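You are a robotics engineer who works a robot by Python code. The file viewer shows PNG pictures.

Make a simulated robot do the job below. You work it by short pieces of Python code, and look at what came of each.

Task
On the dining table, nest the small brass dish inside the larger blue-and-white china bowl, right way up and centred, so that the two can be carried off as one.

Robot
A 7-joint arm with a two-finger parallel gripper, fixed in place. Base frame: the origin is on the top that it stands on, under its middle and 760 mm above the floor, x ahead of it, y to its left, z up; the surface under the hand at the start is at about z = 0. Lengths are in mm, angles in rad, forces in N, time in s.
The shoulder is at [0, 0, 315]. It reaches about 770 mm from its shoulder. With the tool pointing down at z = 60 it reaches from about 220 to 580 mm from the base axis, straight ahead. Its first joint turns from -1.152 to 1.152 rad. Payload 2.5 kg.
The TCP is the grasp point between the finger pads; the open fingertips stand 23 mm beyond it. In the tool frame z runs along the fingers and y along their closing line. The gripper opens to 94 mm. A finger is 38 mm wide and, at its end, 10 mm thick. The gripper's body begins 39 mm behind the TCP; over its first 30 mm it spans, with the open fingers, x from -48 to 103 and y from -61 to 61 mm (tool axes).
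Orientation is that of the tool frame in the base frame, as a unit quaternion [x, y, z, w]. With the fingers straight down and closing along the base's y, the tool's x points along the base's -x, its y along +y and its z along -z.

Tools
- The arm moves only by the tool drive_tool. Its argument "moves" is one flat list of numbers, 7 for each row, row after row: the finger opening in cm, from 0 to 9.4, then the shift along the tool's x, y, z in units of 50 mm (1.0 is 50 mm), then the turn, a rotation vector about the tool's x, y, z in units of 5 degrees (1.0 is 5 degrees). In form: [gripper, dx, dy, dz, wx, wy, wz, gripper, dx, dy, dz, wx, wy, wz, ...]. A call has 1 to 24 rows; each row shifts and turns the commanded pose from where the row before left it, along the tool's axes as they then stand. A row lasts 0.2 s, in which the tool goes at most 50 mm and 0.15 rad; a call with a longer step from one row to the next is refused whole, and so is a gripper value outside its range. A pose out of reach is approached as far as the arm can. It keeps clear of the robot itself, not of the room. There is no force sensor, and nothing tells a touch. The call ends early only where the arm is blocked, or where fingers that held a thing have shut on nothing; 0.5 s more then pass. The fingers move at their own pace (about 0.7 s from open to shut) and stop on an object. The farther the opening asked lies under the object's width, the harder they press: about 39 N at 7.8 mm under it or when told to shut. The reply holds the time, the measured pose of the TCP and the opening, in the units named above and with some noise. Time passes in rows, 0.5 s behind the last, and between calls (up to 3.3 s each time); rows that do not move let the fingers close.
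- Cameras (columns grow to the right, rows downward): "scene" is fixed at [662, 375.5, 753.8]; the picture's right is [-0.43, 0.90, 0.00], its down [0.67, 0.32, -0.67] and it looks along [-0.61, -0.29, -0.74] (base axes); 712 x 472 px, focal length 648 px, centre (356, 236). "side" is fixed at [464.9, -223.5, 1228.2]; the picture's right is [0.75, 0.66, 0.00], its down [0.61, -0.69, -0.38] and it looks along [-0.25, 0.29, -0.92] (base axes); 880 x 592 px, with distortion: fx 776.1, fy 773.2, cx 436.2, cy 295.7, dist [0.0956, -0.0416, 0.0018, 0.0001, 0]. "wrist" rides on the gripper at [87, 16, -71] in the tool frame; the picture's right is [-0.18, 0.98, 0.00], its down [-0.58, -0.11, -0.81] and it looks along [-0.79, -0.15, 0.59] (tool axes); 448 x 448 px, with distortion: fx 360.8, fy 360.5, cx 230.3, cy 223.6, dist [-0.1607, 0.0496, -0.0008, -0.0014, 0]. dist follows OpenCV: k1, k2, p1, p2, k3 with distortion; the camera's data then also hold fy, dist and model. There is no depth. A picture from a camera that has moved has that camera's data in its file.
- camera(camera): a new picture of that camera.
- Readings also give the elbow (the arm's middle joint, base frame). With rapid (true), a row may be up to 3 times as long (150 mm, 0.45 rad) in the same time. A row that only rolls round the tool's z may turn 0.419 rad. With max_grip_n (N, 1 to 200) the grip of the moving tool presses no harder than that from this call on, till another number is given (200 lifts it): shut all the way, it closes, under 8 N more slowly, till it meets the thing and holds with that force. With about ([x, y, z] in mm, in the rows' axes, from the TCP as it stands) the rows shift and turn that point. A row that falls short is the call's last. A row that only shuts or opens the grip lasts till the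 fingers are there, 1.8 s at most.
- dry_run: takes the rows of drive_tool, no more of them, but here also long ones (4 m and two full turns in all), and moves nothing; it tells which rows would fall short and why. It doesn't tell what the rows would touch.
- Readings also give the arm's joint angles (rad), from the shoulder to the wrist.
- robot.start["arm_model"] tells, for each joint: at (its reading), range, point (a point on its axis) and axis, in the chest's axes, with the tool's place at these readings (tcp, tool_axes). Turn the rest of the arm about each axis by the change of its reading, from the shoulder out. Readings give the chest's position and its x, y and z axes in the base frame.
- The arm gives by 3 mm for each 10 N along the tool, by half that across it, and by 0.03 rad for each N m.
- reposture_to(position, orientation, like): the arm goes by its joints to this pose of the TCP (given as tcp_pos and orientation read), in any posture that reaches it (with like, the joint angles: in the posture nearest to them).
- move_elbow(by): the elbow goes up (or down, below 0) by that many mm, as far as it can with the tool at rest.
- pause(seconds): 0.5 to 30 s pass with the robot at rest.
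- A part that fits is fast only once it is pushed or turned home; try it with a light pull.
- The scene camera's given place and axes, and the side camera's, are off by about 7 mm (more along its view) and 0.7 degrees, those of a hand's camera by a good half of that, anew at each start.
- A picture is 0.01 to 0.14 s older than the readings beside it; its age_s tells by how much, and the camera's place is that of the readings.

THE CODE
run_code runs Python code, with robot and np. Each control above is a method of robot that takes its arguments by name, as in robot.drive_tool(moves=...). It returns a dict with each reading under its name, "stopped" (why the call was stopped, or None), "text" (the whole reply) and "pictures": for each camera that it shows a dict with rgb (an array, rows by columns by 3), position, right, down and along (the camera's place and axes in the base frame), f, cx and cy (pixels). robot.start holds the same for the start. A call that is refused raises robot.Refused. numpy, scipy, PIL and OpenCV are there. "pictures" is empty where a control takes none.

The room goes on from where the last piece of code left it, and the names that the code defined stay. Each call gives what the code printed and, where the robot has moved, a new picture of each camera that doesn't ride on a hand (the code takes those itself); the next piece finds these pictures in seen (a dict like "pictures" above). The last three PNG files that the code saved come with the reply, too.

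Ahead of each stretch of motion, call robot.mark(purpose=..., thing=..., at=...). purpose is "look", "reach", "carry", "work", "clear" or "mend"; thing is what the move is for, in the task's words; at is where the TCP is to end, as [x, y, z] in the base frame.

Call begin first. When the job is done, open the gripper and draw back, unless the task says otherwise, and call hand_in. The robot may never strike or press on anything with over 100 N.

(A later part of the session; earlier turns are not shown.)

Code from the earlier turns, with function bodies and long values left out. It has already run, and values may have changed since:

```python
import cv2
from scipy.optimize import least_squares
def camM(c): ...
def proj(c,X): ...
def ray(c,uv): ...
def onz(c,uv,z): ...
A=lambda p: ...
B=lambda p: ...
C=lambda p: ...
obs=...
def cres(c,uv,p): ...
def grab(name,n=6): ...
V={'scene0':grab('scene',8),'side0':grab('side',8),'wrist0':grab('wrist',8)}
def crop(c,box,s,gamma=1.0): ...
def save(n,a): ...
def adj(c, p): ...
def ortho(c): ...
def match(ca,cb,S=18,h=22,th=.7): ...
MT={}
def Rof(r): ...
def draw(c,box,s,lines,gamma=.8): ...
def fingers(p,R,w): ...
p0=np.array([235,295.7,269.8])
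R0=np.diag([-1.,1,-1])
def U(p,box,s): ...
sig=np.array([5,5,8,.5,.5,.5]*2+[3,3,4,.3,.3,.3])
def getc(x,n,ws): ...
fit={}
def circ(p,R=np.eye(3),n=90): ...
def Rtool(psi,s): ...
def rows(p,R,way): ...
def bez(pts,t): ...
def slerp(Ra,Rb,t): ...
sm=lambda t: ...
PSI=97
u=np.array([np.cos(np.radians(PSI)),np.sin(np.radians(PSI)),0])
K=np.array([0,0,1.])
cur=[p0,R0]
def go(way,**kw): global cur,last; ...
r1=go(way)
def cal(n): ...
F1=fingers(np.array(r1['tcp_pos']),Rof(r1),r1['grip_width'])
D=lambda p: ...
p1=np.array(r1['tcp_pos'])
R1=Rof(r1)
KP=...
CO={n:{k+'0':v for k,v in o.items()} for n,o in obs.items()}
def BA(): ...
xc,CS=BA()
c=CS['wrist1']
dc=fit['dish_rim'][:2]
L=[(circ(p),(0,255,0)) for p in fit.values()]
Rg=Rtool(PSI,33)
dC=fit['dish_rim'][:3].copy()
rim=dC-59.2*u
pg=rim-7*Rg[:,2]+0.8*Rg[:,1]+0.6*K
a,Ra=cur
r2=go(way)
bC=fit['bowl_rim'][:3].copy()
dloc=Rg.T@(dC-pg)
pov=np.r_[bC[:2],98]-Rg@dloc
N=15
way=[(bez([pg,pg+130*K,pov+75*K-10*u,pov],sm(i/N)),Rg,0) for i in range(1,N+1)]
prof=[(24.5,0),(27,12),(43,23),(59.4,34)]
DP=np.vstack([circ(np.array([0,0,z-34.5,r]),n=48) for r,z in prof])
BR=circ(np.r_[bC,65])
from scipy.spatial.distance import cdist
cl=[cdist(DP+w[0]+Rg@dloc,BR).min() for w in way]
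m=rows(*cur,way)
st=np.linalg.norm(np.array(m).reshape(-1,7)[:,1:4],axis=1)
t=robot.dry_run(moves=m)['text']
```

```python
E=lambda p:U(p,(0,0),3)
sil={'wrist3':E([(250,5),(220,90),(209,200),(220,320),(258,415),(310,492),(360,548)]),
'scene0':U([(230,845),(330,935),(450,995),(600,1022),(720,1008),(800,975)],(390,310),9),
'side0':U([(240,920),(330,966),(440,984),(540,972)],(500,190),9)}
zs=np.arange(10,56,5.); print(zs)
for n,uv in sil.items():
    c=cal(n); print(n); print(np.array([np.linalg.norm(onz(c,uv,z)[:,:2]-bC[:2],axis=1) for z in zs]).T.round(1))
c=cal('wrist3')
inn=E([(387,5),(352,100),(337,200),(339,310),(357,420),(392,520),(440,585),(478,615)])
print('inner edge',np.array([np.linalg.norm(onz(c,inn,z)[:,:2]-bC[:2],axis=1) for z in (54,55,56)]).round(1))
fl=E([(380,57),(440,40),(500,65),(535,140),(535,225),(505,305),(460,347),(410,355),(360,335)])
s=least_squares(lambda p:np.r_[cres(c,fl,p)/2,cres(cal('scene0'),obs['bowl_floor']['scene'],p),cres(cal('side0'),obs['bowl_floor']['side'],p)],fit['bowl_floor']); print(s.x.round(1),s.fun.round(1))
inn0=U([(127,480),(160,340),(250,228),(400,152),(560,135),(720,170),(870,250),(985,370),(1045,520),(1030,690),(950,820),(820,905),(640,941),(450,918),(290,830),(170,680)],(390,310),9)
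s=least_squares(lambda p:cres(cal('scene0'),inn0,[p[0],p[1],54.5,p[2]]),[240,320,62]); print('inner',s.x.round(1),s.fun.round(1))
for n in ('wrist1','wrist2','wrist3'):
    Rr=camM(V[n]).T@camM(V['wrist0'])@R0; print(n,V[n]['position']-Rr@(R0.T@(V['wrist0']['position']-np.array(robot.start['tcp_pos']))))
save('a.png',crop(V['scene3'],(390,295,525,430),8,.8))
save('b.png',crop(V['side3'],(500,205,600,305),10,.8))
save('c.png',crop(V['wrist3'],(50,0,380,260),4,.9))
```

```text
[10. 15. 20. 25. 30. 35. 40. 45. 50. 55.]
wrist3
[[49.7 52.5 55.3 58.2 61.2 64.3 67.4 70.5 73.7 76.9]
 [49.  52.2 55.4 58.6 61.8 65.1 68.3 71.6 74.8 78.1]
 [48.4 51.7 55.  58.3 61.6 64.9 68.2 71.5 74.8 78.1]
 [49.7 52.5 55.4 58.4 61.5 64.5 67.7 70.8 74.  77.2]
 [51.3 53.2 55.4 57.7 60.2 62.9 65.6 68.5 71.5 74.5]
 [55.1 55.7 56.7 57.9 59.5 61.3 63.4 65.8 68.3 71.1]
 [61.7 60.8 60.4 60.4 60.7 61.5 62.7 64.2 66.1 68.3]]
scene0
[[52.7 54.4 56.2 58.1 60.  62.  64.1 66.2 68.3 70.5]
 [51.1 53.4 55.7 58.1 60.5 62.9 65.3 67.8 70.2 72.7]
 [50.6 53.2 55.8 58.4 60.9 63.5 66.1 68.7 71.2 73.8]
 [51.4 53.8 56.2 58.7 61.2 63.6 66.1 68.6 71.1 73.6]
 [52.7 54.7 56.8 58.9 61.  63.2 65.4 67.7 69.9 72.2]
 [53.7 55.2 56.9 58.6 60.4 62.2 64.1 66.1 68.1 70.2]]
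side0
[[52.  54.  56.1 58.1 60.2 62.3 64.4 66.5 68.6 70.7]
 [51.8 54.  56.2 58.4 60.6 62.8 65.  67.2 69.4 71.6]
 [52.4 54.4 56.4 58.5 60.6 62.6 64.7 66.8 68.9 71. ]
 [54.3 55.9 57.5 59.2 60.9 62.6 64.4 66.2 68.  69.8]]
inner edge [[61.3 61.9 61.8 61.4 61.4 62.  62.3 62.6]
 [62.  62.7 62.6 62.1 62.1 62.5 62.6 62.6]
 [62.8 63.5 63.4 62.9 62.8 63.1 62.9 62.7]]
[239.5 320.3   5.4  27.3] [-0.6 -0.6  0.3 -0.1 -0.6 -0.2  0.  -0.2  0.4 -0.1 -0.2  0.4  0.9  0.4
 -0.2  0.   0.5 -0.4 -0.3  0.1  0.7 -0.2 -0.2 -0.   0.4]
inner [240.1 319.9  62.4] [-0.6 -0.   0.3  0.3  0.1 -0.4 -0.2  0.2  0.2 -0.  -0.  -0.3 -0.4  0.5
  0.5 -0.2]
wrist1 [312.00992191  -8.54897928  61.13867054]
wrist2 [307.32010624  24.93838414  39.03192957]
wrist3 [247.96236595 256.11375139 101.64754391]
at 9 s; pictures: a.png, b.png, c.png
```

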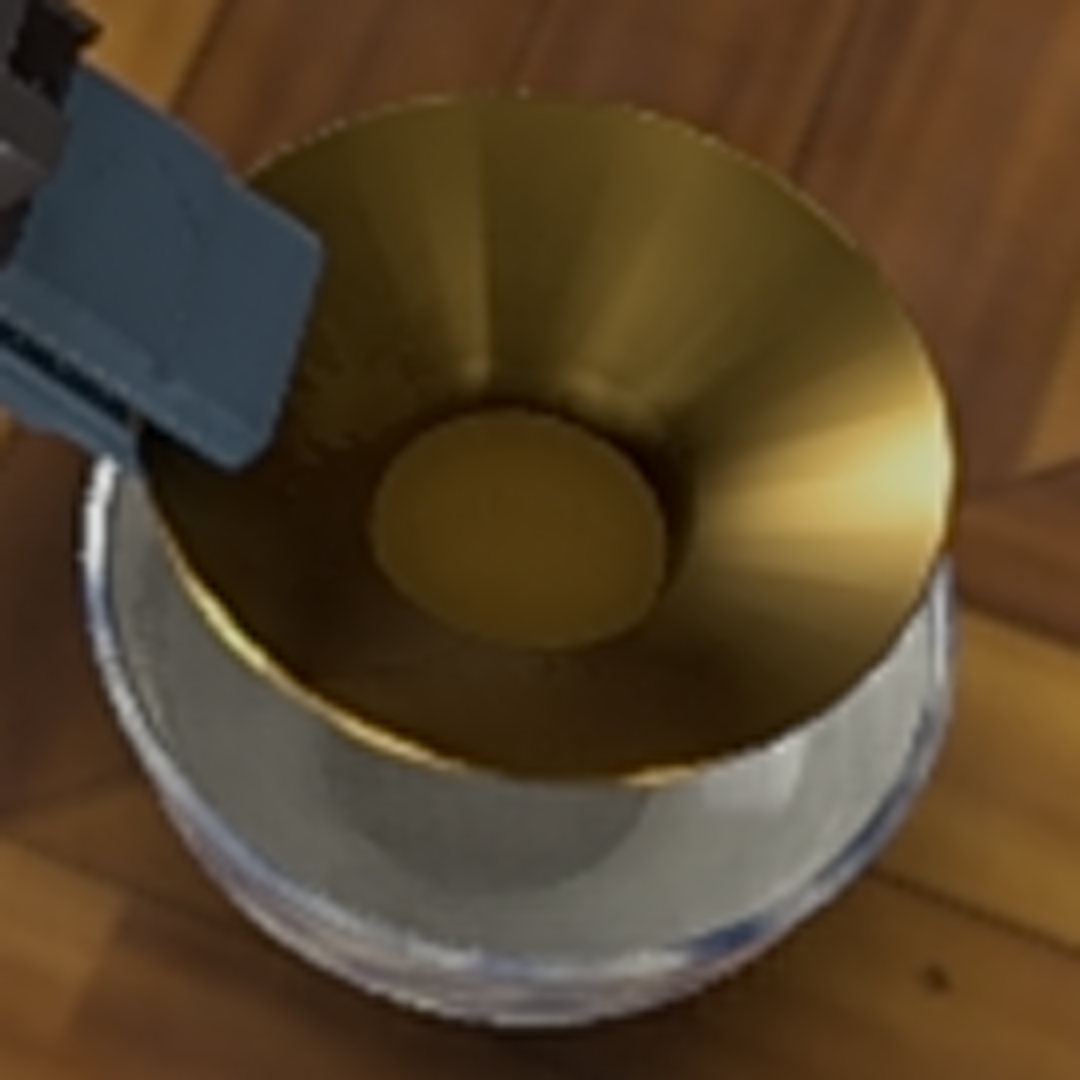

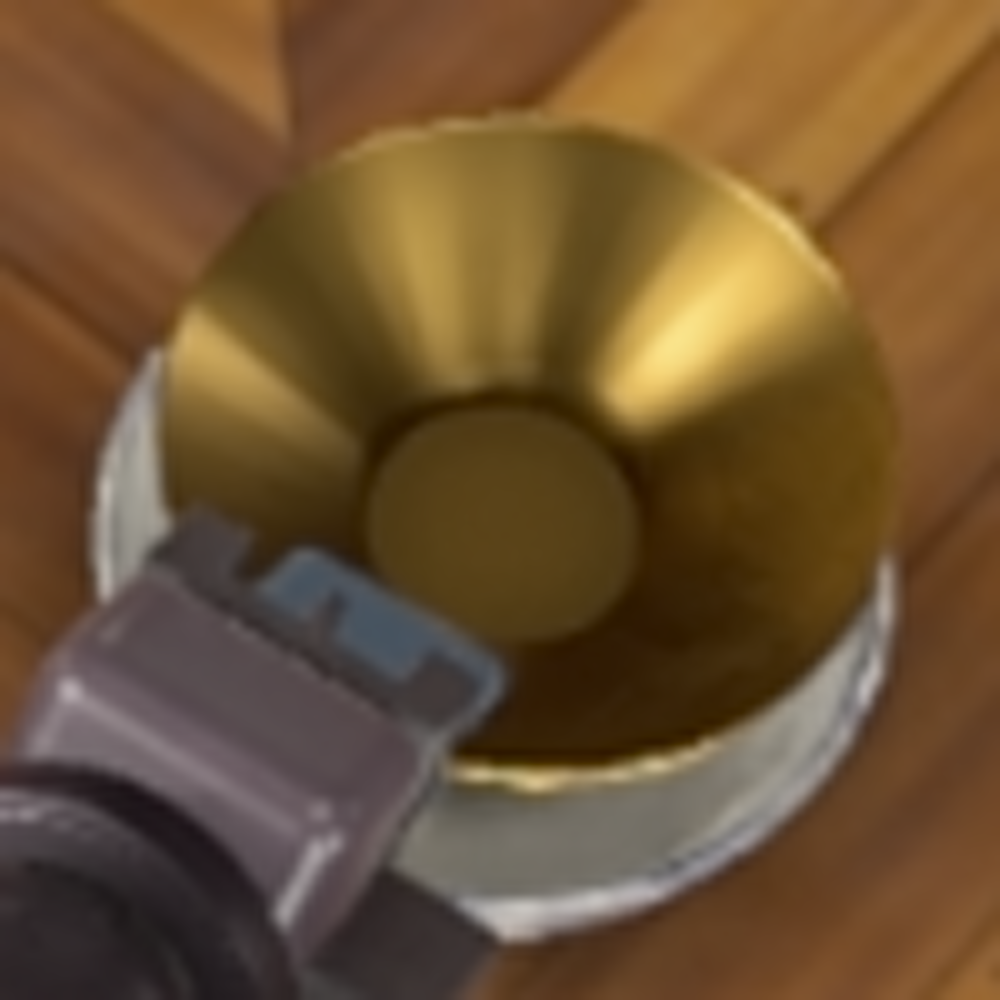

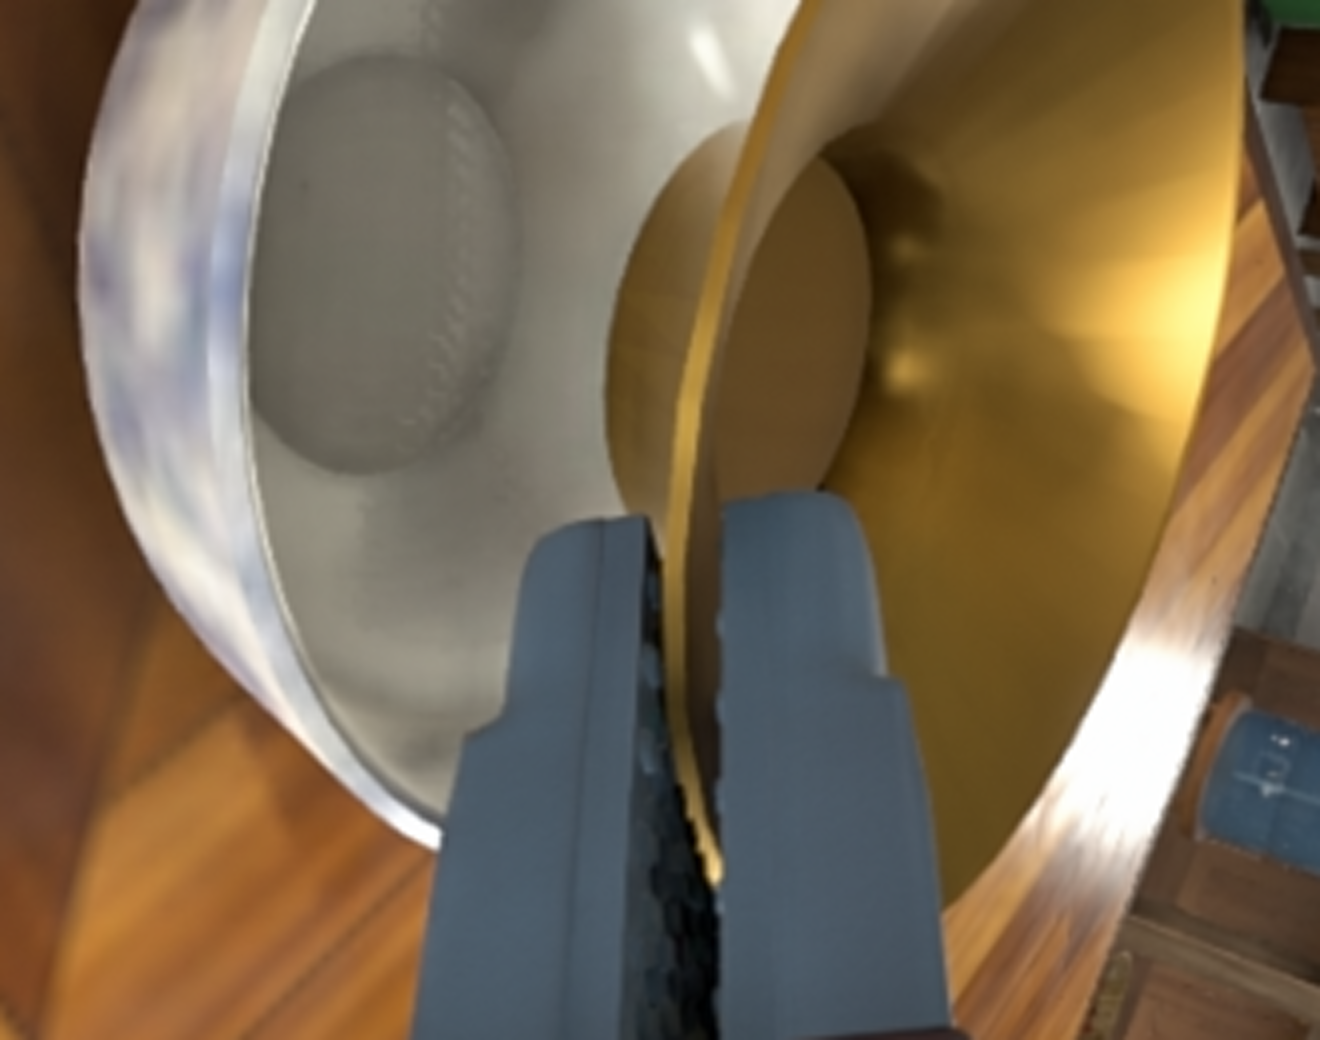

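```python
import time
from scipy.interpolate import PchipInterpolator
def sdfgrid(poly,r0,r1,z0,z1,h=.1):
    rr,zz=np.meshgrid(np.arange(r0,r1,h),np.arange(z0,z1,h),indexing='ij'); poly=np.array(poly,float)
    best=np.full(rr.shape,1e9); ins=np.zeros(rr.shape,bool)
    for a,b in zip(poly,np.roll(poly,-1,0)):
        d=b-a; t=np.clip(((rr-a[0])*d[0]+(zz-a[1])*d[1])/(d@d),0,1)
        best=np.minimum(best,np.hypot(rr-a[0]-t*d[0],zz-a[1]-t*d[1]))
        if d[1]!=0: ins^=((a[1]>zz)!=(b[1]>zz))&(rr<a[0]+(zz-a[1])*d[0]/d[1])
    S=np.where(ins,-best,best); g=np.gradient(S,h); nn=np.hypot(*g)+1e-9
    G=np.stack([S,g[0]/nn,g[1]/nn],-1)
    def f(r,z):
        i=np.clip(np.rint((r-r0)/h).astype(int),0,S.shape[0]-1); j=np.clip(np.rint((z-z0)/h).astype(int),0,S.shape[1]-1)
        q=G[i,j]; return q[...,0]+q[...,1]*(r-r0-i*h)+q[...,2]*(z-z0-j*h),q[...,1],q[...,2]
    return f
inner=[(-5,5.5),(27.3,5.5),(36,9),(44,13.5),(50.5,19),(54.5,25.5),(56.6,31),(59,40),(61.4,50),(62.6,55)]
SB=sdfgrid(inner+[(66.3,54.5),(62.7,40),(60.3,30),(58.4,25),(52,14),(31,0),(-5,0)],0,100,-5,100)
SD=sdfgrid([(-5,-30.3),(21.5,-30.3),(23.3,-24),(25.3,-20.4),(57.9,.85),(58.9,.85),(59.4,0),(58.95,-.85),(27,-21.7),(24.5,-34.5),(-5,-34.5)],0,90,-50,30)
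ph=np.linspace(0,np.pi,19)
PD=np.vstack([np.c_[58.4*np.cos(ph),58.4*np.sin(ph),0*ph],[[24.5,0,-34.5],[-24.5,0,-34.5]]]); RD=np.r_[np.ones(19),0,0]
PB=np.c_[62.6*np.cos(ph),62.6*np.sin(ph),0*ph+55]
def sim(q0,traj,muw,muf,T,dt=1.25e-4,hc=16):
    # q0: rim centre x,z,tilt ; traj[b,k]=(tcp x,z,slope,opening) each 10 ms ; x>0 is toward the hand
    Bn=len(q0); th=q0[:,2:3].copy(); x=q0[:,0:1]+hc*np.sin(th); z=q0[:,1:2]-hc*np.cos(th)
    vx=0*x;vz=0*x;om=0*x; k=1.3e5;cd=170.; mu=np.c_[np.tile(muw[:,None],40),np.tile(muf[:,None],6)]
    ft=np.zeros((3,Bn,46)); log=[]; o=np.ones((Bn,1))
    for it in range(int(T/dt)):
        tt=it*dt/.01; i=min(int(tt),traj.shape[1]-2); gv=(traj[:,i+1]-traj[:,i])/.01; g=traj[:,i]+gv*.01*min(tt-i,1)
        gx_,gz_,s_,w_=[g[:,j:j+1] for j in range(4)]; ax,az=-np.cos(s_),-np.sin(s_); nx,nz=az,-ax
        c,s=np.cos(th),np.sin(th)
        X1=x+c*PD[:,0]-s*(PD[:,2]+hc); Z1=z+s*PD[:,0]+c*(PD[:,2]+hc); r=np.hypot(X1,PD[:,1])+1e-9
        d1,a,b=SB(r,Z1); d1=d1-RD; N1=np.array([a*X1/r,a*PD[:,1]/r,b])
        yy=np.c_[-w_/2,-w_/2-10,w_/2,w_/2+10]
        X2=np.c_[o*PB[:,0],gx_+23*ax+yy*nx]; Z2=np.c_[o*PB[:,2],gz_+23*az+yy*nz]; Y2=np.r_[PB[:,1],0,19,19,19]
        lx=c*(X2-x)+s*(Z2-z); lz=-s*(X2-x)+c*(Z2-z)-hc; r=np.hypot(lx,Y2)+1e-9
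        d2,a,b=SD(r,lz); a1=a*lx/r; N2=-np.array([c*a1-s*b,a*Y2/r,s*a1+c*b])
        px=np.array([58.4,55.2]); X3=x+c*px-s*hc; Z3=z+s*px+c*hc
        la=(X3-gx_)*ax+(Z3-gz_)*az; ln=(X3-gx_)*nx+(Z3-gz_)*nz-np.c_[-w_/2-5,w_/2+5]
        ea=la-np.clip(la,-22.5,22.5); en=ln-np.clip(ln,-4.5,4.5); e=np.hypot(ea,en)+1e-9
        d3=e-1.5; N3=np.array([(ea*ax+en*nx)/e,0*e,(ea*az+en*nz)/e])
        X=np.c_[X1,X2,X3];Z=np.c_[Z1,Z2,Z3];d=np.c_[d1,d2,d3];Nn=np.concatenate([N1,N2,N3],2)
        v=np.array([vx-om*(Z-z),0*X,vz+om*(X-x)]); sg=np.array([-.5,-.5,.5,.5,-.5,.5])*gv[:,3:4]
        v[0,:,40:]-=gv[:,0:1]-gv[:,2:3]*(Z[:,40:]-gz_)+sg*nx; v[2,:,40:]-=gv[:,1:2]+gv[:,2:3]*(X[:,40:]-gx_)+sg*nz
        vn=(v*Nn).sum(0); fn=np.where(d<0,np.maximum(-k*d-cd*vn,0),0); vt=v-vn*Nn
        ft-=k*dt*vt; ft-=(ft*Nn).sum(0)*Nn; lim=mu*fn
        ft*=np.minimum(1,lim/(np.sqrt((ft*ft).sum(0))+1e-9)); f2=ft-.5*cd*vt; f2*=np.minimum(1,lim/(np.sqrt((f2*f2).sum(0))+1e-9))
        Fx=fn*Nn[0]+f2[0];Fz=fn*Nn[2]+f2[2]
        vx=vx+dt*Fx.sum(1,keepdims=True); vz=vz+dt*(Fz.sum(1,keepdims=True)-9810); om=om+dt*((X-x)*Fz-(Z-z)*Fx).sum(1,keepdims=True)/900
        x=x+dt*vx;z=z+dt*vz;th=th+dt*om
        if it%40==0: log.append(np.c_[x-hc*np.sin(th),z+hc*np.cos(th),np.degrees(th),np.hypot(vx,vz)])
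    return np.array(log)
an=lambda s:(np.array([-np.cos(s),-np.sin(s)]),np.array([-np.sin(s),np.cos(s)]))
FL=np.array([(23,t) for t in np.linspace(0,10,11)]+[(l,10+(23-l)/21*1.2) for l in np.linspace(23,2,22)]+[(l,14.5) for l in np.linspace(2,-28,16)])
def fclear(g):
    a,n=an(g[2]); Q=g[:2]+FL[:,:1]*a-(FL[:,1:]+g[3]/2)*n
    return min(SB(np.hypot(Q[:,0],y),Q[:,1])[0].min() for y in (0,10,19))
def held(rn,zn,t):
    t=np.radians(t); s=t+np.radians(33); a,n=an(s); Pn=np.array([rn,zn])
    return np.r_[Pn-58.4*np.array([np.cos(t),np.sin(t)]),t],np.r_[Pn-7*a+1.15*n,s,4.4]
def lowest(rn,t,w=12,cl=1.2):
    for zn in np.arange(90,50,-.25):
        q,g=held(rn,zn,t); g2=g.copy(); g2[3]=w
        if fclear(g2)<cl: return zn+.25
def mk(keys,T):
    ts=np.arange(0,T+.02,.01); kt=[k[0] for k in keys]; kv=np.array([k[1] for k in keys])
    return np.array([np.interp(ts,kt,kv[:,j]) for j in range(4)]).T
def run(cases,T,mus=((.2,1),(.35,1),(.5,1),(.8,1),(.5,1.5))):
    q0=np.array([c[1] for c in cases for m in mus]); tr=np.array([mk(c[2],T) for c in cases for m in mus]); M=np.array([m for c in cases for m in mus])
    t0=time.time(); lg=sim(q0,tr,M[:,0],M[:,1],T); n=len(mus)
    for i,c in enumerate(cases):
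        sl=slice(i*n,i*n+n); print(c[0],'clr %.1f'%min(fclear(g) for g in tr[i*n][::3]),'tilt',lg[-1,sl,2].round(0),'z',lg[-1,sl,1].round(0),'maxtilt',lg[:,sl,2].max(0).round(0),'v',lg[:,sl,3].max().round())
    print(time.time()-t0); return lg
cases=[]
for rn,t in ((55.5,21),(55,16),(56,10),(58.4,0),(54,7),(52.5,7),(51,6),(49,5)):
    zn=lowest(rn,t); q,g=held(rn,zn,t); a,n=an(g[2]); g1=g+[0,0,0,7.6]; g2=g1+np.r_[-45*a,0,0]
    cases.append(((rn,zn,t),q,[(0,g),(.02,g),(.1,g1),(.2,g1),(.7,g2)]))
lg=run(cases,1.0)
```

```text
(55.5, np.float64(76.75), 21) clr 1.2 tilt [ 2. 18. 18. 16. 18.] z [42. 46. 46. 45. 46.] maxtilt [27. 26. 26. 24. 27.] v 305.0
(55, np.float64(74.5), 16) clr 1.2 tilt [ 3. 17. 17. 16. 17.] z [42. 46. 46. 45. 46.] maxtilt [25. 25. 25. 24. 25.] v 264.0
(56, np.float64(74.0), 10) clr 1.2 tilt [ 3. 17. 17. 16. 17.] z [42. 46. 46. 45. 46.] maxtilt [25. 25. 24. 24. 25.] v 340.0
(58.4, np.float64(74.0), 0) clr 1.4 tilt [ 2. 18. 18. 17. 18.] z [42. 46. 46. 46. 46.] maxtilt [27. 26. 25. 24. 26.] v 484.0
(54, np.float64(72.0), 7) clr 1.3 tilt [ 2. 19. 19. 17. 19.] z [42. 46. 46. 46. 46.] maxtilt [26. 26. 25. 24. 26.] v 231.0
(52.5, np.float64(71.0), 7) clr 1.3 tilt [ 2. 19. 18. -3. 18.] z [42. 46. 46. 42. 46.] maxtilt [27. 26. 25.  7. 26.] v 573.0
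(51, np.float64(69.75), 6) clr 1.3 tilt [ 2. 19. 18. -6. 18.] z [42. 46. 46. 42. 46.] maxtilt [28. 26. 25.  6. 26.] v 521.0
(49, np.float64(68.25), 5) clr 1.2 tilt [ 2. 19. 18. -9. 18.] z [42. 46. 46. 43. 46.] maxtilt [28. 26. 25.  5. 26.] v 420.0
6.501739978790283
at 9 s; pictures: none, as the robot has not moved
```

```python
def fromP(Pn,depth,s,w):
    s=np.radians(s); a,n=an(s); return np.r_[np.array(Pn)-(23-depth)*a+(w/2-1.05)*n,s,w]
cases=[]
for rn,t in ((54,7),(53,7),(52,7),(51,6),(49,5)):
  for s2 in (60,80):
    zn=lowest(rn,t); q,g=held(rn,zn,t); g1=g+[0,0,0,7.6]; a,n=an(g[2]); P1=np.array([rn,zn])-3.8*n
    keys=[(0,g),(.02,g),(.1,g1),(.15,fromP((rn,zn-2),15,33+t+4,14)),(.3,fromP((rn,zn-2),12,(33+t+s2)/2,16)),(.45,fromP((rn,zn-3),8,s2,18)),(.9,fromP((rn,zn-3),-25,s2,18))]
    cases.append((('hang',rn,float(zn),t,s2),q,keys))
lg=run(cases,1.1)
def fromI(I,s,w):
    s=np.radians(s); a,n=an(s); return np.r_[np.array(I)-23*a-w/2*n,s,w]
cases=[]
for rn,t in ((55.5,23),(53,22)):
  zn=lowest(rn,t); q,g=held(rn,zn,t); a,n=an(g[2]); g1=g+[0,0,0,7.6]; print(q,g,g[:2]+23*a+2.2*n)
  for I in ((42,38),(42,35),(45,40),(38,34)):
    keys=[(0,g),(.02,g),(.1,g1),(.25,fromI((44,65),72,20)),(.45,fromI((46,63),85,38)),(.85,fromI(I,85,38)),(.95,fromI(I,85,38)),(1.2,fromI((I[0],80),85,38))]
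    cases.append((('press',rn,float(zn),t,I),q,keys))
lg=run(cases,1.3)
```

```text
('hang', 54, 72.0, 7, 60) clr 1.3 tilt [ 2. 19. 19. 18. 18.] z [42. 46. 46. 46. 46.] maxtilt [27. 27. 27. 25. 27.] v 212.0
('hang', 54, 72.0, 7, 80) clr 0.7 tilt [ 2. 17. 17. 17. 17.] z [42. 46. 46. 46. 46.] maxtilt [26. 25. 25. 25. 25.] v 231.0
('hang', 53, 71.25, 7, 60) clr 1.3 tilt [ 2. 19. 19. -4. 18.] z [42. 46. 46. 42. 46.] maxtilt [28. 27. 27.  7. 26.] v 530.0
('hang', 53, 71.25, 7, 80) clr 0.5 tilt [ 2. 18. 18. -5. 18.] z [42. 46. 46. 42. 46.] maxtilt [26. 26. 26.  7. 26.] v 497.0
('hang', 52, 70.5, 7, 60) clr 1.7 tilt [ 3. 17. -1. -6. 18.] z [42. 46. 42. 42. 46.] maxtilt [25. 25.  7.  7. 25.] v 569.0
('hang', 52, 70.5, 7, 80) clr 0.4 tilt [-1. -2. -2. -6. 20.] z [42. 42. 42. 42. 46.] maxtilt [ 9.  8.  7.  7. 28.] v 639.0
('hang', 51, 69.75, 6, 60) clr 1.8 tilt [ 2. 19. -1. -7. 18.] z [42. 46. 42. 43. 46.] maxtilt [28. 27.  6.  6. 26.] v 598.0
('hang', 51, 69.75, 6, 80) clr 0.6 tilt [-1. -2. -3. -7. -2.] z [42. 42. 41. 43. 42.] maxtilt [9. 8. 6. 6. 9.] v 621.0
('hang', 49, 68.25, 5, 60) clr 1.7 tilt [  2.  -2.  -4. -10.  -2.] z [42. 42. 42. 44. 42.] maxtilt [30.  7.  6.  5.  7.] v 617.0
('hang', 49, 68.25, 5, 80) clr 1.2 tilt [ -1.  -2.  -4. -11.  -3.] z [42. 41. 42. 44. 41.] maxtilt [7. 7. 6. 5. 8.] v 613.0
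6.246112585067749
[ 1.74251656 54.9313021   0.40142573] [58.46095712 84.19633485  0.97738438  4.4       ] [43.77563768 66.35869507]
[-1.14753711 52.12297494  0.38397244] [56.0730102  80.39367721  0.95993109  4.4       ] [41.07861767 62.81504835]
('press', 55.5, 77.75, 23, (42, 38)) clr 0.7 tilt [ 2. 43. 41. 40. 45.] z [42. 52. 52. 52. 53.] maxtilt [28. 43. 41. 40. 46.] v 307.0
('press', 55.5, 77.75, 23, (42, 35)) clr 0.7 tilt [ 2. 43. 40. 40. 45.] z [42. 52. 52. 52. 53.] maxtilt [28. 43. 40. 40. 46.] v 307.0
('press', 55.5, 77.75, 23, (45, 40)) clr 0.7 tilt [ 2. 41. 41. 40. 41.] z [42. 50. 50. 50. 50.] maxtilt [28. 41. 41. 40. 41.] v 307.0
('press', 55.5, 77.75, 23, (38, 34)) clr 0.7 tilt [ 2. 44. 42. 38. 45.] z [42. 54. 54. 55. 54.] maxtilt [28. 44. 42. 38. 45.] v 307.0
('press', 53, 74.0, 22, (42, 38)) clr -1.6 tilt [ 2. 43. 42. 40. 45.] z [42. 52. 52. 52. 52.] maxtilt [26. 43. 42. 40. 46.] v 192.0
('press', 53, 74.0, 22, (42, 35)) clr -1.6 tilt [ 2. 44. 41. 40. 45.] z [42. 52. 52. 52. 53.] maxtilt [26. 44. 41. 40. 46.] v 178.0
('press', 53, 74.0, 22, (45, 40)) clr -1.6 tilt [ 2. 40. 42. 40. 43.] z [42. 50. 50. 50. 52.] maxtilt [26. 40. 42. 40. 45.] v 170.0
('press', 53, 74.0, 22, (38, 34)) clr -1.6 tilt [ 2. 44. 43. 38. 45.] z [42. 54. 54. 55. 54.] maxtilt [26. 44. 43. 38. 45.] v 223.0
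6.624451637268066
at 9 s; pictures: none, as the robot has not moved
```

```python
BP=np.array(inner[1:]+[(66.3,54.5),(62.7,40),(60.3,30),(58.4,25),(52,14),(31,0)]); BP=np.vstack([BP,BP[::-1]*[-1,1]])
DPp=np.array([(21.5,-30.3),(23.3,-24),(25.3,-20.4),(57.9,.85),(59.4,0),(58.95,-.85),(27,-21.7),(24.5,-34.5)]); DPp=np.vstack([DPp,DPp[::-1]*[-1,1]])
def frame(q,g,txt):
    im=np.full((240,360,3),255,np.uint8)
    def pl(Q,col): cv2.polylines(im,[np.round((Q*[2,-2]+[150,235])*16).astype(np.int32)],True,col,1,cv2.LINE_AA,4)
    t=np.radians(q[2]); pl(BP,(0,0,200)); pl(DPp@np.array([[np.cos(t),np.sin(t)],[-np.sin(t),np.cos(t)]])+q[:2],(180,120,0))
    a,n=an(g[2]); f=np.array([(-28,0),(23,0),(23,10),(2,11.2),(2,14.5),(-28,14.5)])
    for sg in (-1,1): pl(g[:2]+f[:,:1]*a+sg*(f[:,1:]+g[3]/2)*n,(0,0,0))
    cv2.putText(im,txt+' %.0f'%q[2],(5,20),0,.5,(0,0,0)); return im
def strip(lg,b,keys,ts):
    tr=mk(keys,3); fr=[frame(lg[min(int(t/.005),len(lg)-1),b],tr[int(round(t/.01))],'%.2f'%t) for t in ts]
    return np.vstack([np.hstack(fr[i:i+5]) for i in range(0,len(fr),5)])
save('a.png',strip(lg,2,cases[0][2],[0,.1,.2,.25,.3,.35,.45,.55,.6,.65,.7,.75,.85,1.,1.25]))
```

```text
at 9 s; pictures: a.png
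```

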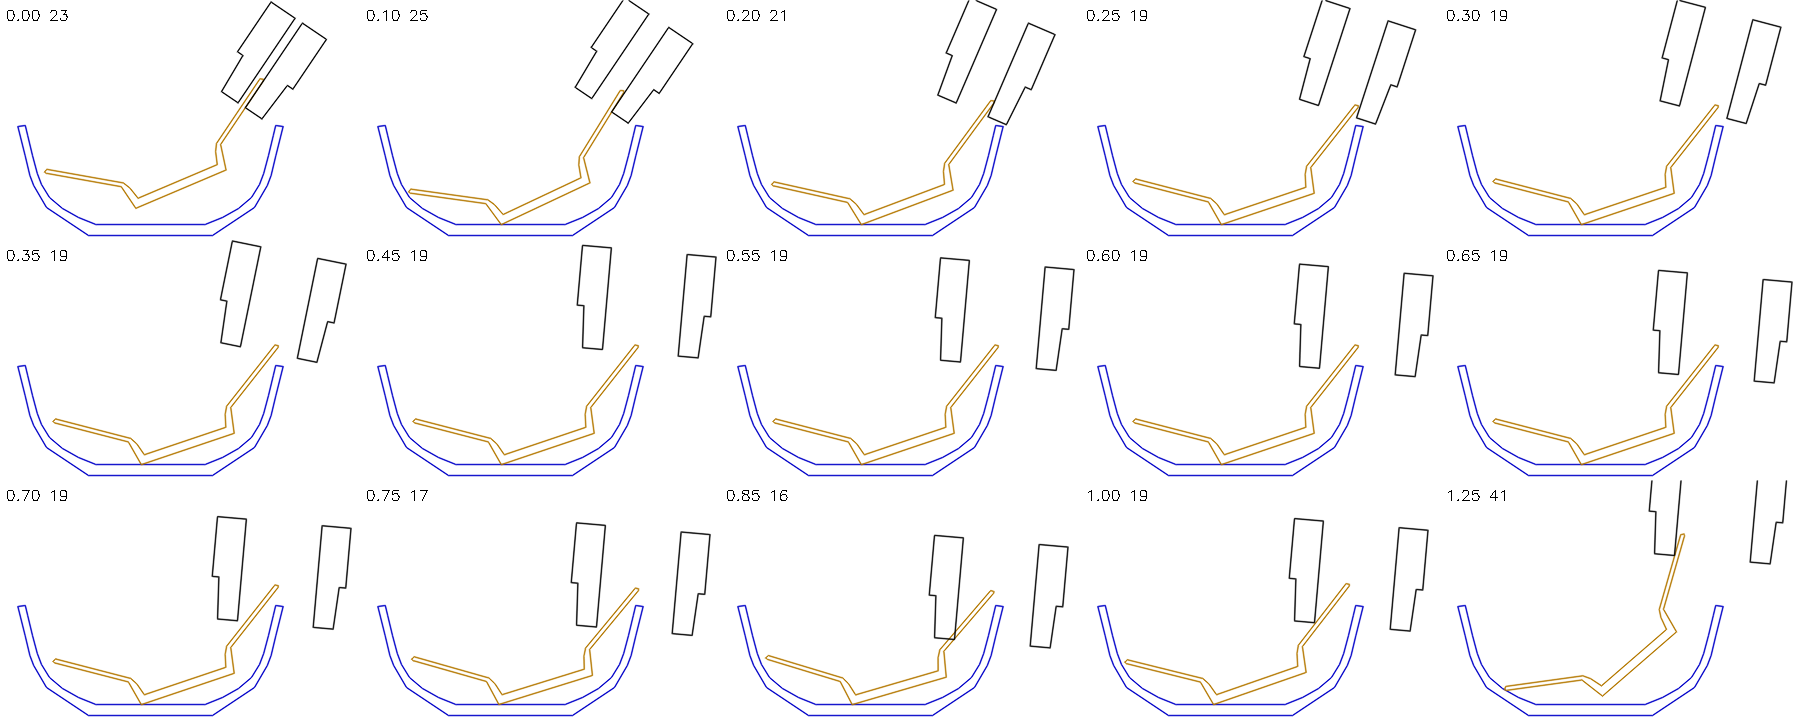

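```python
MUS=((.2,1),(.35,1),(.5,1),(.65,1),(.8,1),(1,1),(.35,1.5),(.6,2))
def plan(rn,s2,ex,cl=1.3,w=(12,16,20)):
    t=8.; keys=[]; ss=np.linspace(33+t,s2,5)
    ws=[w[0],w[0],w[1],w[1],w[2]]; gs=[]
    for s,ww in zip(ss,ws):
        zn=64
        while fclear(fromP((rn,zn),15.5,s,ww))<cl: zn+=.25
        gs.append(fromP((rn,zn),15.5,s,ww))
    g=gs[0].copy(); g[3]=4.4; a,n=an(g[2]); Pn=g[:2]+7*a-1.15*n; q,_=held(Pn[0],Pn[1],t)
    keys=[(0,g),(.02,g),(.08,gs[0])]+[(.15+.12*i,gg) for i,gg in enumerate(gs)]
    tt=.63
    for dt_,dx,dz in ex: tt+=dt_; keys.append((tt,keys[-1][1]+[dx,dz,0,0]))
    return q,keys
EX={'up':[(.5,5,30)],'out':[(.4,7,1),(.15,4,10)]}
cases=[]
for s2 in (68,78):
  for e in EX:
    for rn in (49,50,51,52,53):
        q,keys=plan(rn,s2,EX[e]); cases.append(((s2,e,rn),q,keys))
print([ (c[1][:2]-58.4*np.array([np.cos(c[1][2]),np.sin(c[1][2])])).round(1) for c in cases[:5]])
lg=run(cases,1.4,MUS)
save('a.png',strip(lg,17*8+2,cases[17][2],[0,.1,.27,.39,.51,.63,.7,.8,.85,.9,.95,1.0,1.05,1.1,1.35]))
```

```text
[array([-68.8,  51.4]), array([-67.8,  51.2]), array([-66.8,  51.9]), array([-65.8,  52.9]), array([-64.8,  53.7])]
(68, 'up', 49) clr 1.5 tilt [3. 2. 2. 2. 2. 2. 2. 2.] z [58. 57. 57. 57. 57. 57. 57. 57.] maxtilt [8. 8. 8. 8. 8. 8. 8. 8.] v 252.0
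(68, 'up', 50) clr 1.3 tilt [2. 2. 2. 1. 6. 7. 2. 1.] z [58. 57. 57. 56. 59. 59. 57. 56.] maxtilt [8. 8. 8. 8. 9. 9. 8. 8.] v 237.0
(68, 'up', 51) clr 1.3 tilt [3. 5. 5. 7. 8. 9. 4. 4.] z [58. 60. 59. 61. 61. 62. 59. 59.] maxtilt [8. 8. 8. 8. 9. 9. 8. 8.] v 235.0
(68, 'up', 52) clr 1.3 tilt [4. 4. 5. 2. 7. 8. 5. 3.] z [59. 59. 59. 58. 61. 61. 60. 58.] maxtilt [8. 8. 8. 8. 8. 9. 8. 8.] v 336.0
(68, 'up', 53) clr 1.3 tilt [5. 4. 1. 1. 1. 1. 1. 1.] z [60. 59. 57. 57. 57. 57. 57. 57.] maxtilt [ 9.  9. 10. 10. 10. 10.  9. 10.] v 330.0
(68, 'out', 49) clr -1.8 tilt [3. 2. 2. 2. 2. 2. 2. 2.] z [58. 57. 57. 57. 57. 57. 57. 57.] maxtilt [8. 8. 8. 8. 8. 8. 8. 8.] v 179.0
(68, 'out', 50) clr -1.9 tilt [2. 2. 2. 5. 7. 7. 2. 5.] z [58. 57. 57. 58. 59. 59. 57. 58.] maxtilt [8. 8. 8. 8. 8. 8. 8. 8.] v 237.0
(68, 'out', 51) clr -1.8 tilt [5. 5. 4. 7. 8. 9. 5. 7.] z [59. 59. 59. 61. 61. 62. 59. 61.] maxtilt [8. 8. 8. 8. 8. 9. 8. 8.] v 235.0
(68, 'out', 52) clr -1.8 tilt [4. 4. 5. 5. 7. 8. 5. 2.] z [59. 59. 59. 60. 61. 61. 59. 58.] maxtilt [8. 8. 8. 8. 8. 8. 8. 8.] v 336.0
(68, 'out', 53) clr -0.9 tilt [4. 4. 4. 3. 3. 3. 4. 4.] z [60. 59. 59. 59. 59. 59. 59. 59.] maxtilt [8. 8. 8. 8. 8. 8. 8. 8.] v 109.0
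(78, 'up', 49) clr 1.3 tilt [3. 2. 2. 2. 2. 2. 2. 2.] z [58. 57. 57. 57. 57. 57. 57. 57.] maxtilt [8. 8. 8. 8. 8. 8. 8. 8.] v 179.0
(78, 'up', 50) clr 1.3 tilt [2. 2. 2. 5. 7. 7. 2. 5.] z [58. 57. 57. 58. 59. 59. 57. 58.] maxtilt [8. 8. 8. 8. 8. 8. 8. 8.] v 237.0
(78, 'up', 51) clr 1.3 tilt [5. 5. 4. 7. 8. 9. 5. 7.] z [59. 59. 59. 61. 61. 62. 59. 61.] maxtilt [8. 8. 8. 8. 8. 9. 8. 8.] v 235.0
(78, 'up', 52) clr 0.8 tilt [4. 4. 5. 5. 7. 8. 5. 2.] z [59. 59. 59. 60. 61. 61. 59. 57.] maxtilt [8. 8. 8. 8. 8. 8. 8. 8.] v 336.0
(78, 'up', 53) clr 0.5 tilt [4. 4. 3. 3. 3. 1. 4. 3.] z [60. 59. 59. 59. 59. 57. 59. 59.] maxtilt [8. 8. 8. 8. 8. 8. 8. 8.] v 163.0
(78, 'out', 49) clr -1.9 tilt [3. 2. 2. 2. 2. 2. 2. 2.] z [58. 57. 57. 57. 57. 57. 57. 57.] maxtilt [8. 8. 8. 8. 8. 8. 8. 8.] v 179.0
(78, 'out', 50) clr -1.5 tilt [2. 2. 2. 5. 7. 7. 2. 5.] z [58. 57. 57. 58. 59. 59. 57. 58.] maxtilt [8. 8. 8. 8. 8. 8. 8. 8.] v 237.0
(78, 'out', 51) clr 1.2 tilt [5. 5. 4. 7. 8. 9. 5. 7.] z [59. 59. 59. 61. 61. 62. 59. 61.] maxtilt [8. 8. 8. 8. 8. 9. 8. 8.] v 235.0
(78, 'out', 52) clr 0.8 tilt [4. 4. 5. 5. 7. 8. 5. 2.] z [59. 59. 59. 60. 61. 61. 59. 58.] maxtilt [8. 8. 8. 8. 8. 8. 8. 8.] v 336.0
(78, 'out', 53) clr 0.5 tilt [4. 4. 4. 3. 3. 3. 4. 4.] z [60. 59. 59. 59. 59. 59. 59. 59.] maxtilt [8. 8. 8. 8. 8. 8. 8. 8.] v 109.0
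15.32887077331543
at 9 s; pictures: a.png
```

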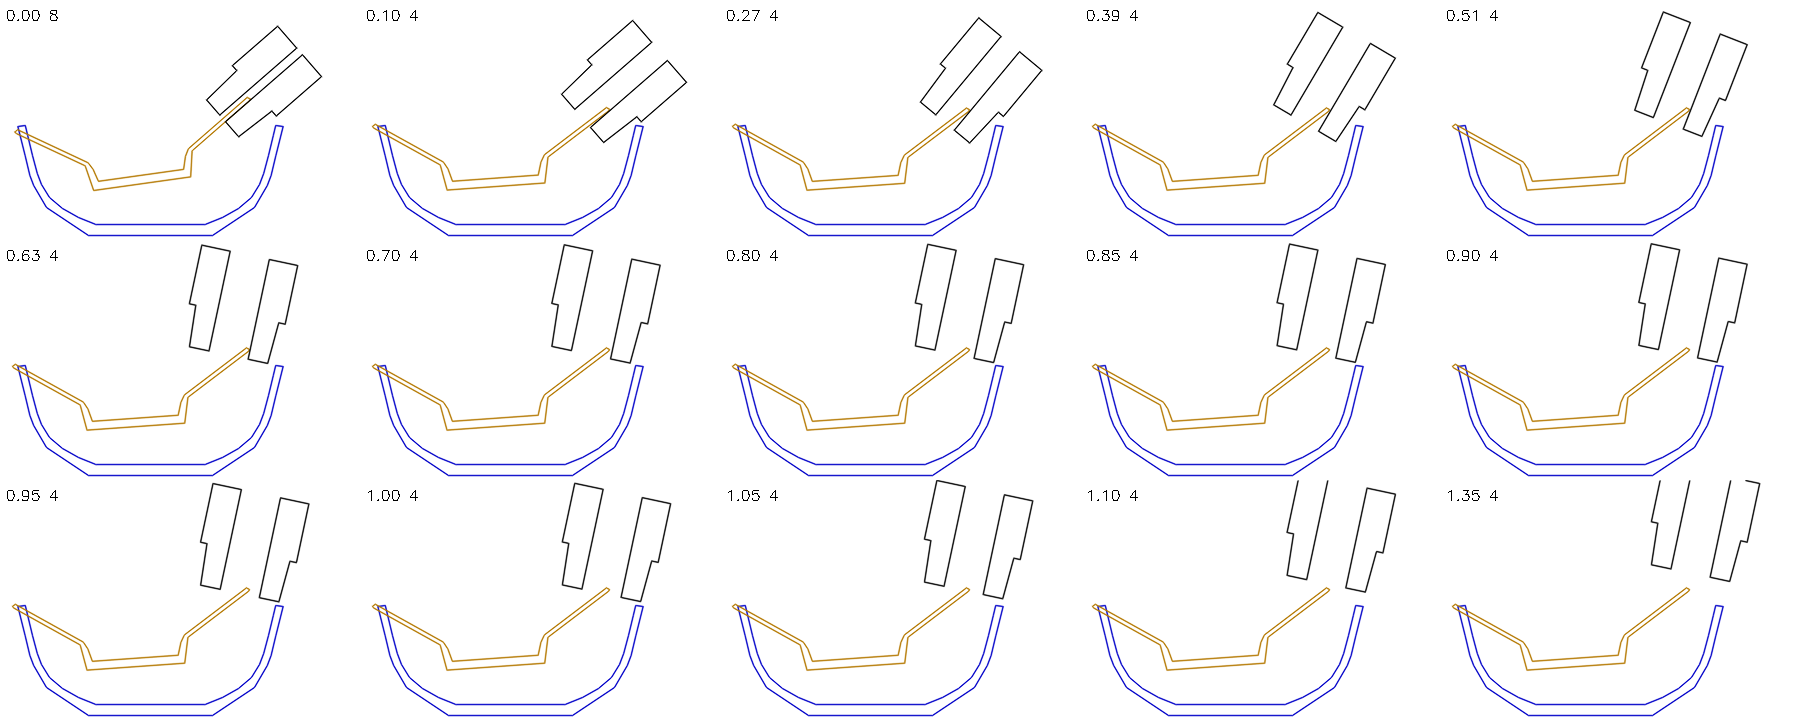

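```python
def dclear(q):
    c,s=np.cos(q[2]),np.sin(q[2]); dx=PB[:,0]-q[0]; dz=PB[:,2]-q[1]
    d2=SD(np.hypot(c*dx+s*dz,PB[:,1]),-s*dx+c*dz)[0].min()
    X=q[0]+c*PD[:,0]-s*PD[:,2]; Z=q[1]+s*PD[:,0]+c*PD[:,2]
    return min(d2,(SB(np.hypot(X,PD[:,1]),Z)[0]-RD).min())
def plan(rn,s2,ex,cl=1.5,w=(12,16,20),gap=.8,rn2=None):
    def one(r,s,ww):
        zn=64
        while fclear(fromP((r,zn),15.5,s,ww))<cl: zn+=.25
        return fromP((r,zn),15.5,s,ww)
    for t in np.arange(0,12,.2):
        g=one(rn,33+t,w[0]); g[3]=4.4; a,n=an(g[2]); Pn=g[:2]+7*a-1.15*n; q,_=held(Pn[0],Pn[1],t)
        if dclear(q)<gap+.3: break
    gs=[one(r,s,ww) for r,s,ww in zip(np.linspace(rn,rn2 or rn,5),np.linspace(33+t,s2,5),[w[0],w[0],w[1],w[1],w[2]])]
    keys=[(0,g),(.02,g),(.08,gs[0])]+[(.15+.12*i,gg) for i,gg in enumerate(gs)]
    tt=.63
    for dt_,dx,dz in ex: tt+=dt_; keys.append((tt,keys[-1][1]+[dx,dz,0,0]))
    return q,keys
EX={'up':[(.5,7,30)],'out':[(.4,7,3),(.15,4,10)]}
cases=[]
for s2 in (68,78):
  for e in EX:
    for rn in (49,50,51,52,53):
        q,keys=plan(rn,s2,EX[e]); cases.append(((s2,e,rn),q,keys))
print([ (np.degrees(c[1][2]).round(1),(c[1][:2]-58.4*np.array([np.cos(c[1][2]),np.sin(c[1][2])])).round(1)) for c in cases[:5]])
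lg=run(cases,1.4,MUS)
save('a.png',strip(lg,17*8+2,cases[17][2],[0,.1,.27,.39,.51,.63,.7,.8,.85,.9,.95,1.0,1.05,1.1,1.35]))
```

```text
[(np.float64(4.0), array([-69.4,  60.9])), (np.float64(4.2), array([-68.4,  60.3])), (np.float64(4.4), array([-67.4,  59.9])), (np.float64(5.0), array([-66.3,  59.4])), (np.float64(5.6), array([-65.2,  58.6]))]
(68, 'up', 49) clr 1.5 tilt [ -1.  -3.  -5.  -8. -10. -12.  -4.  -6.] z [42. 42. 42. 43. 44. 44. 42. 42.] maxtilt [6. 6. 6. 5. 5. 5. 6. 6.] v 537.0
(68, 'up', 50) clr 1.6 tilt [ 0. -3. -4. -7. -8. -8. -3. -5.] z [42. 41. 42. 43. 43. 43. 41. 42.] maxtilt [7. 7. 7. 6. 5. 5. 7. 7.] v 553.0
(68, 'up', 51) clr 1.5 tilt [-1. -2. -4. -6. -7. -8. -1. -4.] z [42. 41. 42. 42. 43. 43. 41. 42.] maxtilt [8. 8. 7. 6. 5. 5. 8. 8.] v 614.0
(68, 'up', 52) clr 1.5 tilt [-1. -3. -3. -5. -6. -6. -3. -2.] z [42. 42. 41. 42. 42. 42. 41. 42.] maxtilt [9. 9. 8. 7. 6. 6. 9. 9.] v 633.0
(68, 'up', 53) clr 1.5 tilt [-1. -2. -3. -3. -5. -5. -2. -3.] z [42. 42. 42. 42. 42. 42. 42. 42.] maxtilt [10. 10.  9.  8.  7.  7. 10. 10.] v 670.0
(68, 'out', 49) clr -1.8 tilt [ -0.  -8. -12. -14. -28. -30.   3. -11.] z [42. 43. 44. 45. 47. 48. 59. 44.] maxtilt [5. 5. 5. 5. 5. 5. 5. 5.] v 489.0
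(68, 'out', 50) clr -1.8 tilt [ -3.  -4.  -9. -11. -13. -15.  20.  -9.] z [41. 42. 43. 44. 45. 45. 46. 43.] maxtilt [ 5.  5.  5.  5.  5.  5. 20.  5.] v 465.0
(68, 'out', 51) clr -1.9 tilt [ -2.  -4.  -7.  -9. -11. -12.  -3.  -8.] z [42. 42. 43. 43. 44. 44. 41. 43.] maxtilt [5. 5. 5. 5. 5. 5. 5. 5.] v 537.0
(68, 'out', 52) clr -1.1 tilt [ -2.  -3.  -6.  -8.  -9. -10.  -3.  -5.] z [42. 42. 42. 43. 43. 44. 41. 42.] maxtilt [6. 6. 6. 6. 6. 6. 6. 6.] v 490.0
(68, 'out', 53) clr 0.1 tilt [ 2. -2. -4. -6. -7. -8.  0. -3.] z [42. 42. 42. 42. 43. 43. 42. 42.] maxtilt [7. 7. 7. 6. 6. 6. 8. 7.] v 532.0
(78, 'up', 49) clr 1.5 tilt [ -3.  -4.  -7. -10. -13. -14.  -4.  -8.] z [42. 42. 43. 44. 45. 45. 42. 43.] maxtilt [5. 5. 5. 5. 5. 5. 5. 5.] v 474.0
(78, 'up', 50) clr 1.5 tilt [ -1.  -3.  -5.  -8. -10. -11.  -4.  -6.] z [42. 42. 42. 43. 44. 44. 42. 42.] maxtilt [5. 5. 5. 5. 5. 5. 5. 5.] v 547.0
(78, 'up', 51) clr 1.5 tilt [-0. -3. -4. -6. -9. -9. -2. -4.] z [42. 41. 42. 42. 43. 43. 41. 42.] maxtilt [7. 6. 6. 5. 5. 5. 7. 7.] v 581.0
(78, 'up', 52) clr 0.8 tilt [-1. -1. -4. -6. -7. -7. -2. -3.] z [42. 42. 41. 42. 43. 43. 42. 42.] maxtilt [7. 7. 6. 6. 6. 6. 7. 7.] v 595.0
(78, 'up', 53) clr 0.6 tilt [-0. -2. -2. -4. -6. -6. -1. -1.] z [42. 42. 42. 42. 42. 42. 42. 42.] maxtilt [8. 7. 7. 6. 6. 6. 8. 8.] v 613.0
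(78, 'out', 49) clr -1.9 tilt [ -2.  -7. -11. -13. -26. -29.  -7. -12.] z [42. 43. 44. 45. 47. 48. 43. 44.] maxtilt [5. 5. 5. 5. 5. 5. 5. 5.] v 387.0
(78, 'out', 50) clr -0.3 tilt [ -2.  -4.  -8. -10. -12. -13.  -4.  -9.] z [42. 42. 43. 44. 44. 45. 42. 43.] maxtilt [5. 5. 5. 5. 5. 5. 5. 5.] v 458.0
(78, 'out', 51) clr 1.5 tilt [ -3.  -4.  -7.  -8. -10. -11.  -3.  -7.] z [41. 42. 43. 43. 44. 44. 42. 43.] maxtilt [7. 6. 6. 5. 5. 5. 7. 7.] v 476.0
(78, 'out', 52) clr 0.8 tilt [-2. -3. -5. -8. -8. -9. -3. -5.] z [42. 42. 42. 43. 43. 43. 41. 42.] maxtilt [7. 7. 6. 6. 6. 6. 7. 7.] v 516.0
(78, 'out', 53) clr 0.6 tilt [ 2. -2. -4. -6. -7. -8. -0. -3.] z [42. 41. 42. 42. 43. 43. 42. 42.] maxtilt [8. 7. 7. 6. 6. 6. 8. 8.] v 526.0
13.731379985809326
at 9 s; pictures: a.png
```

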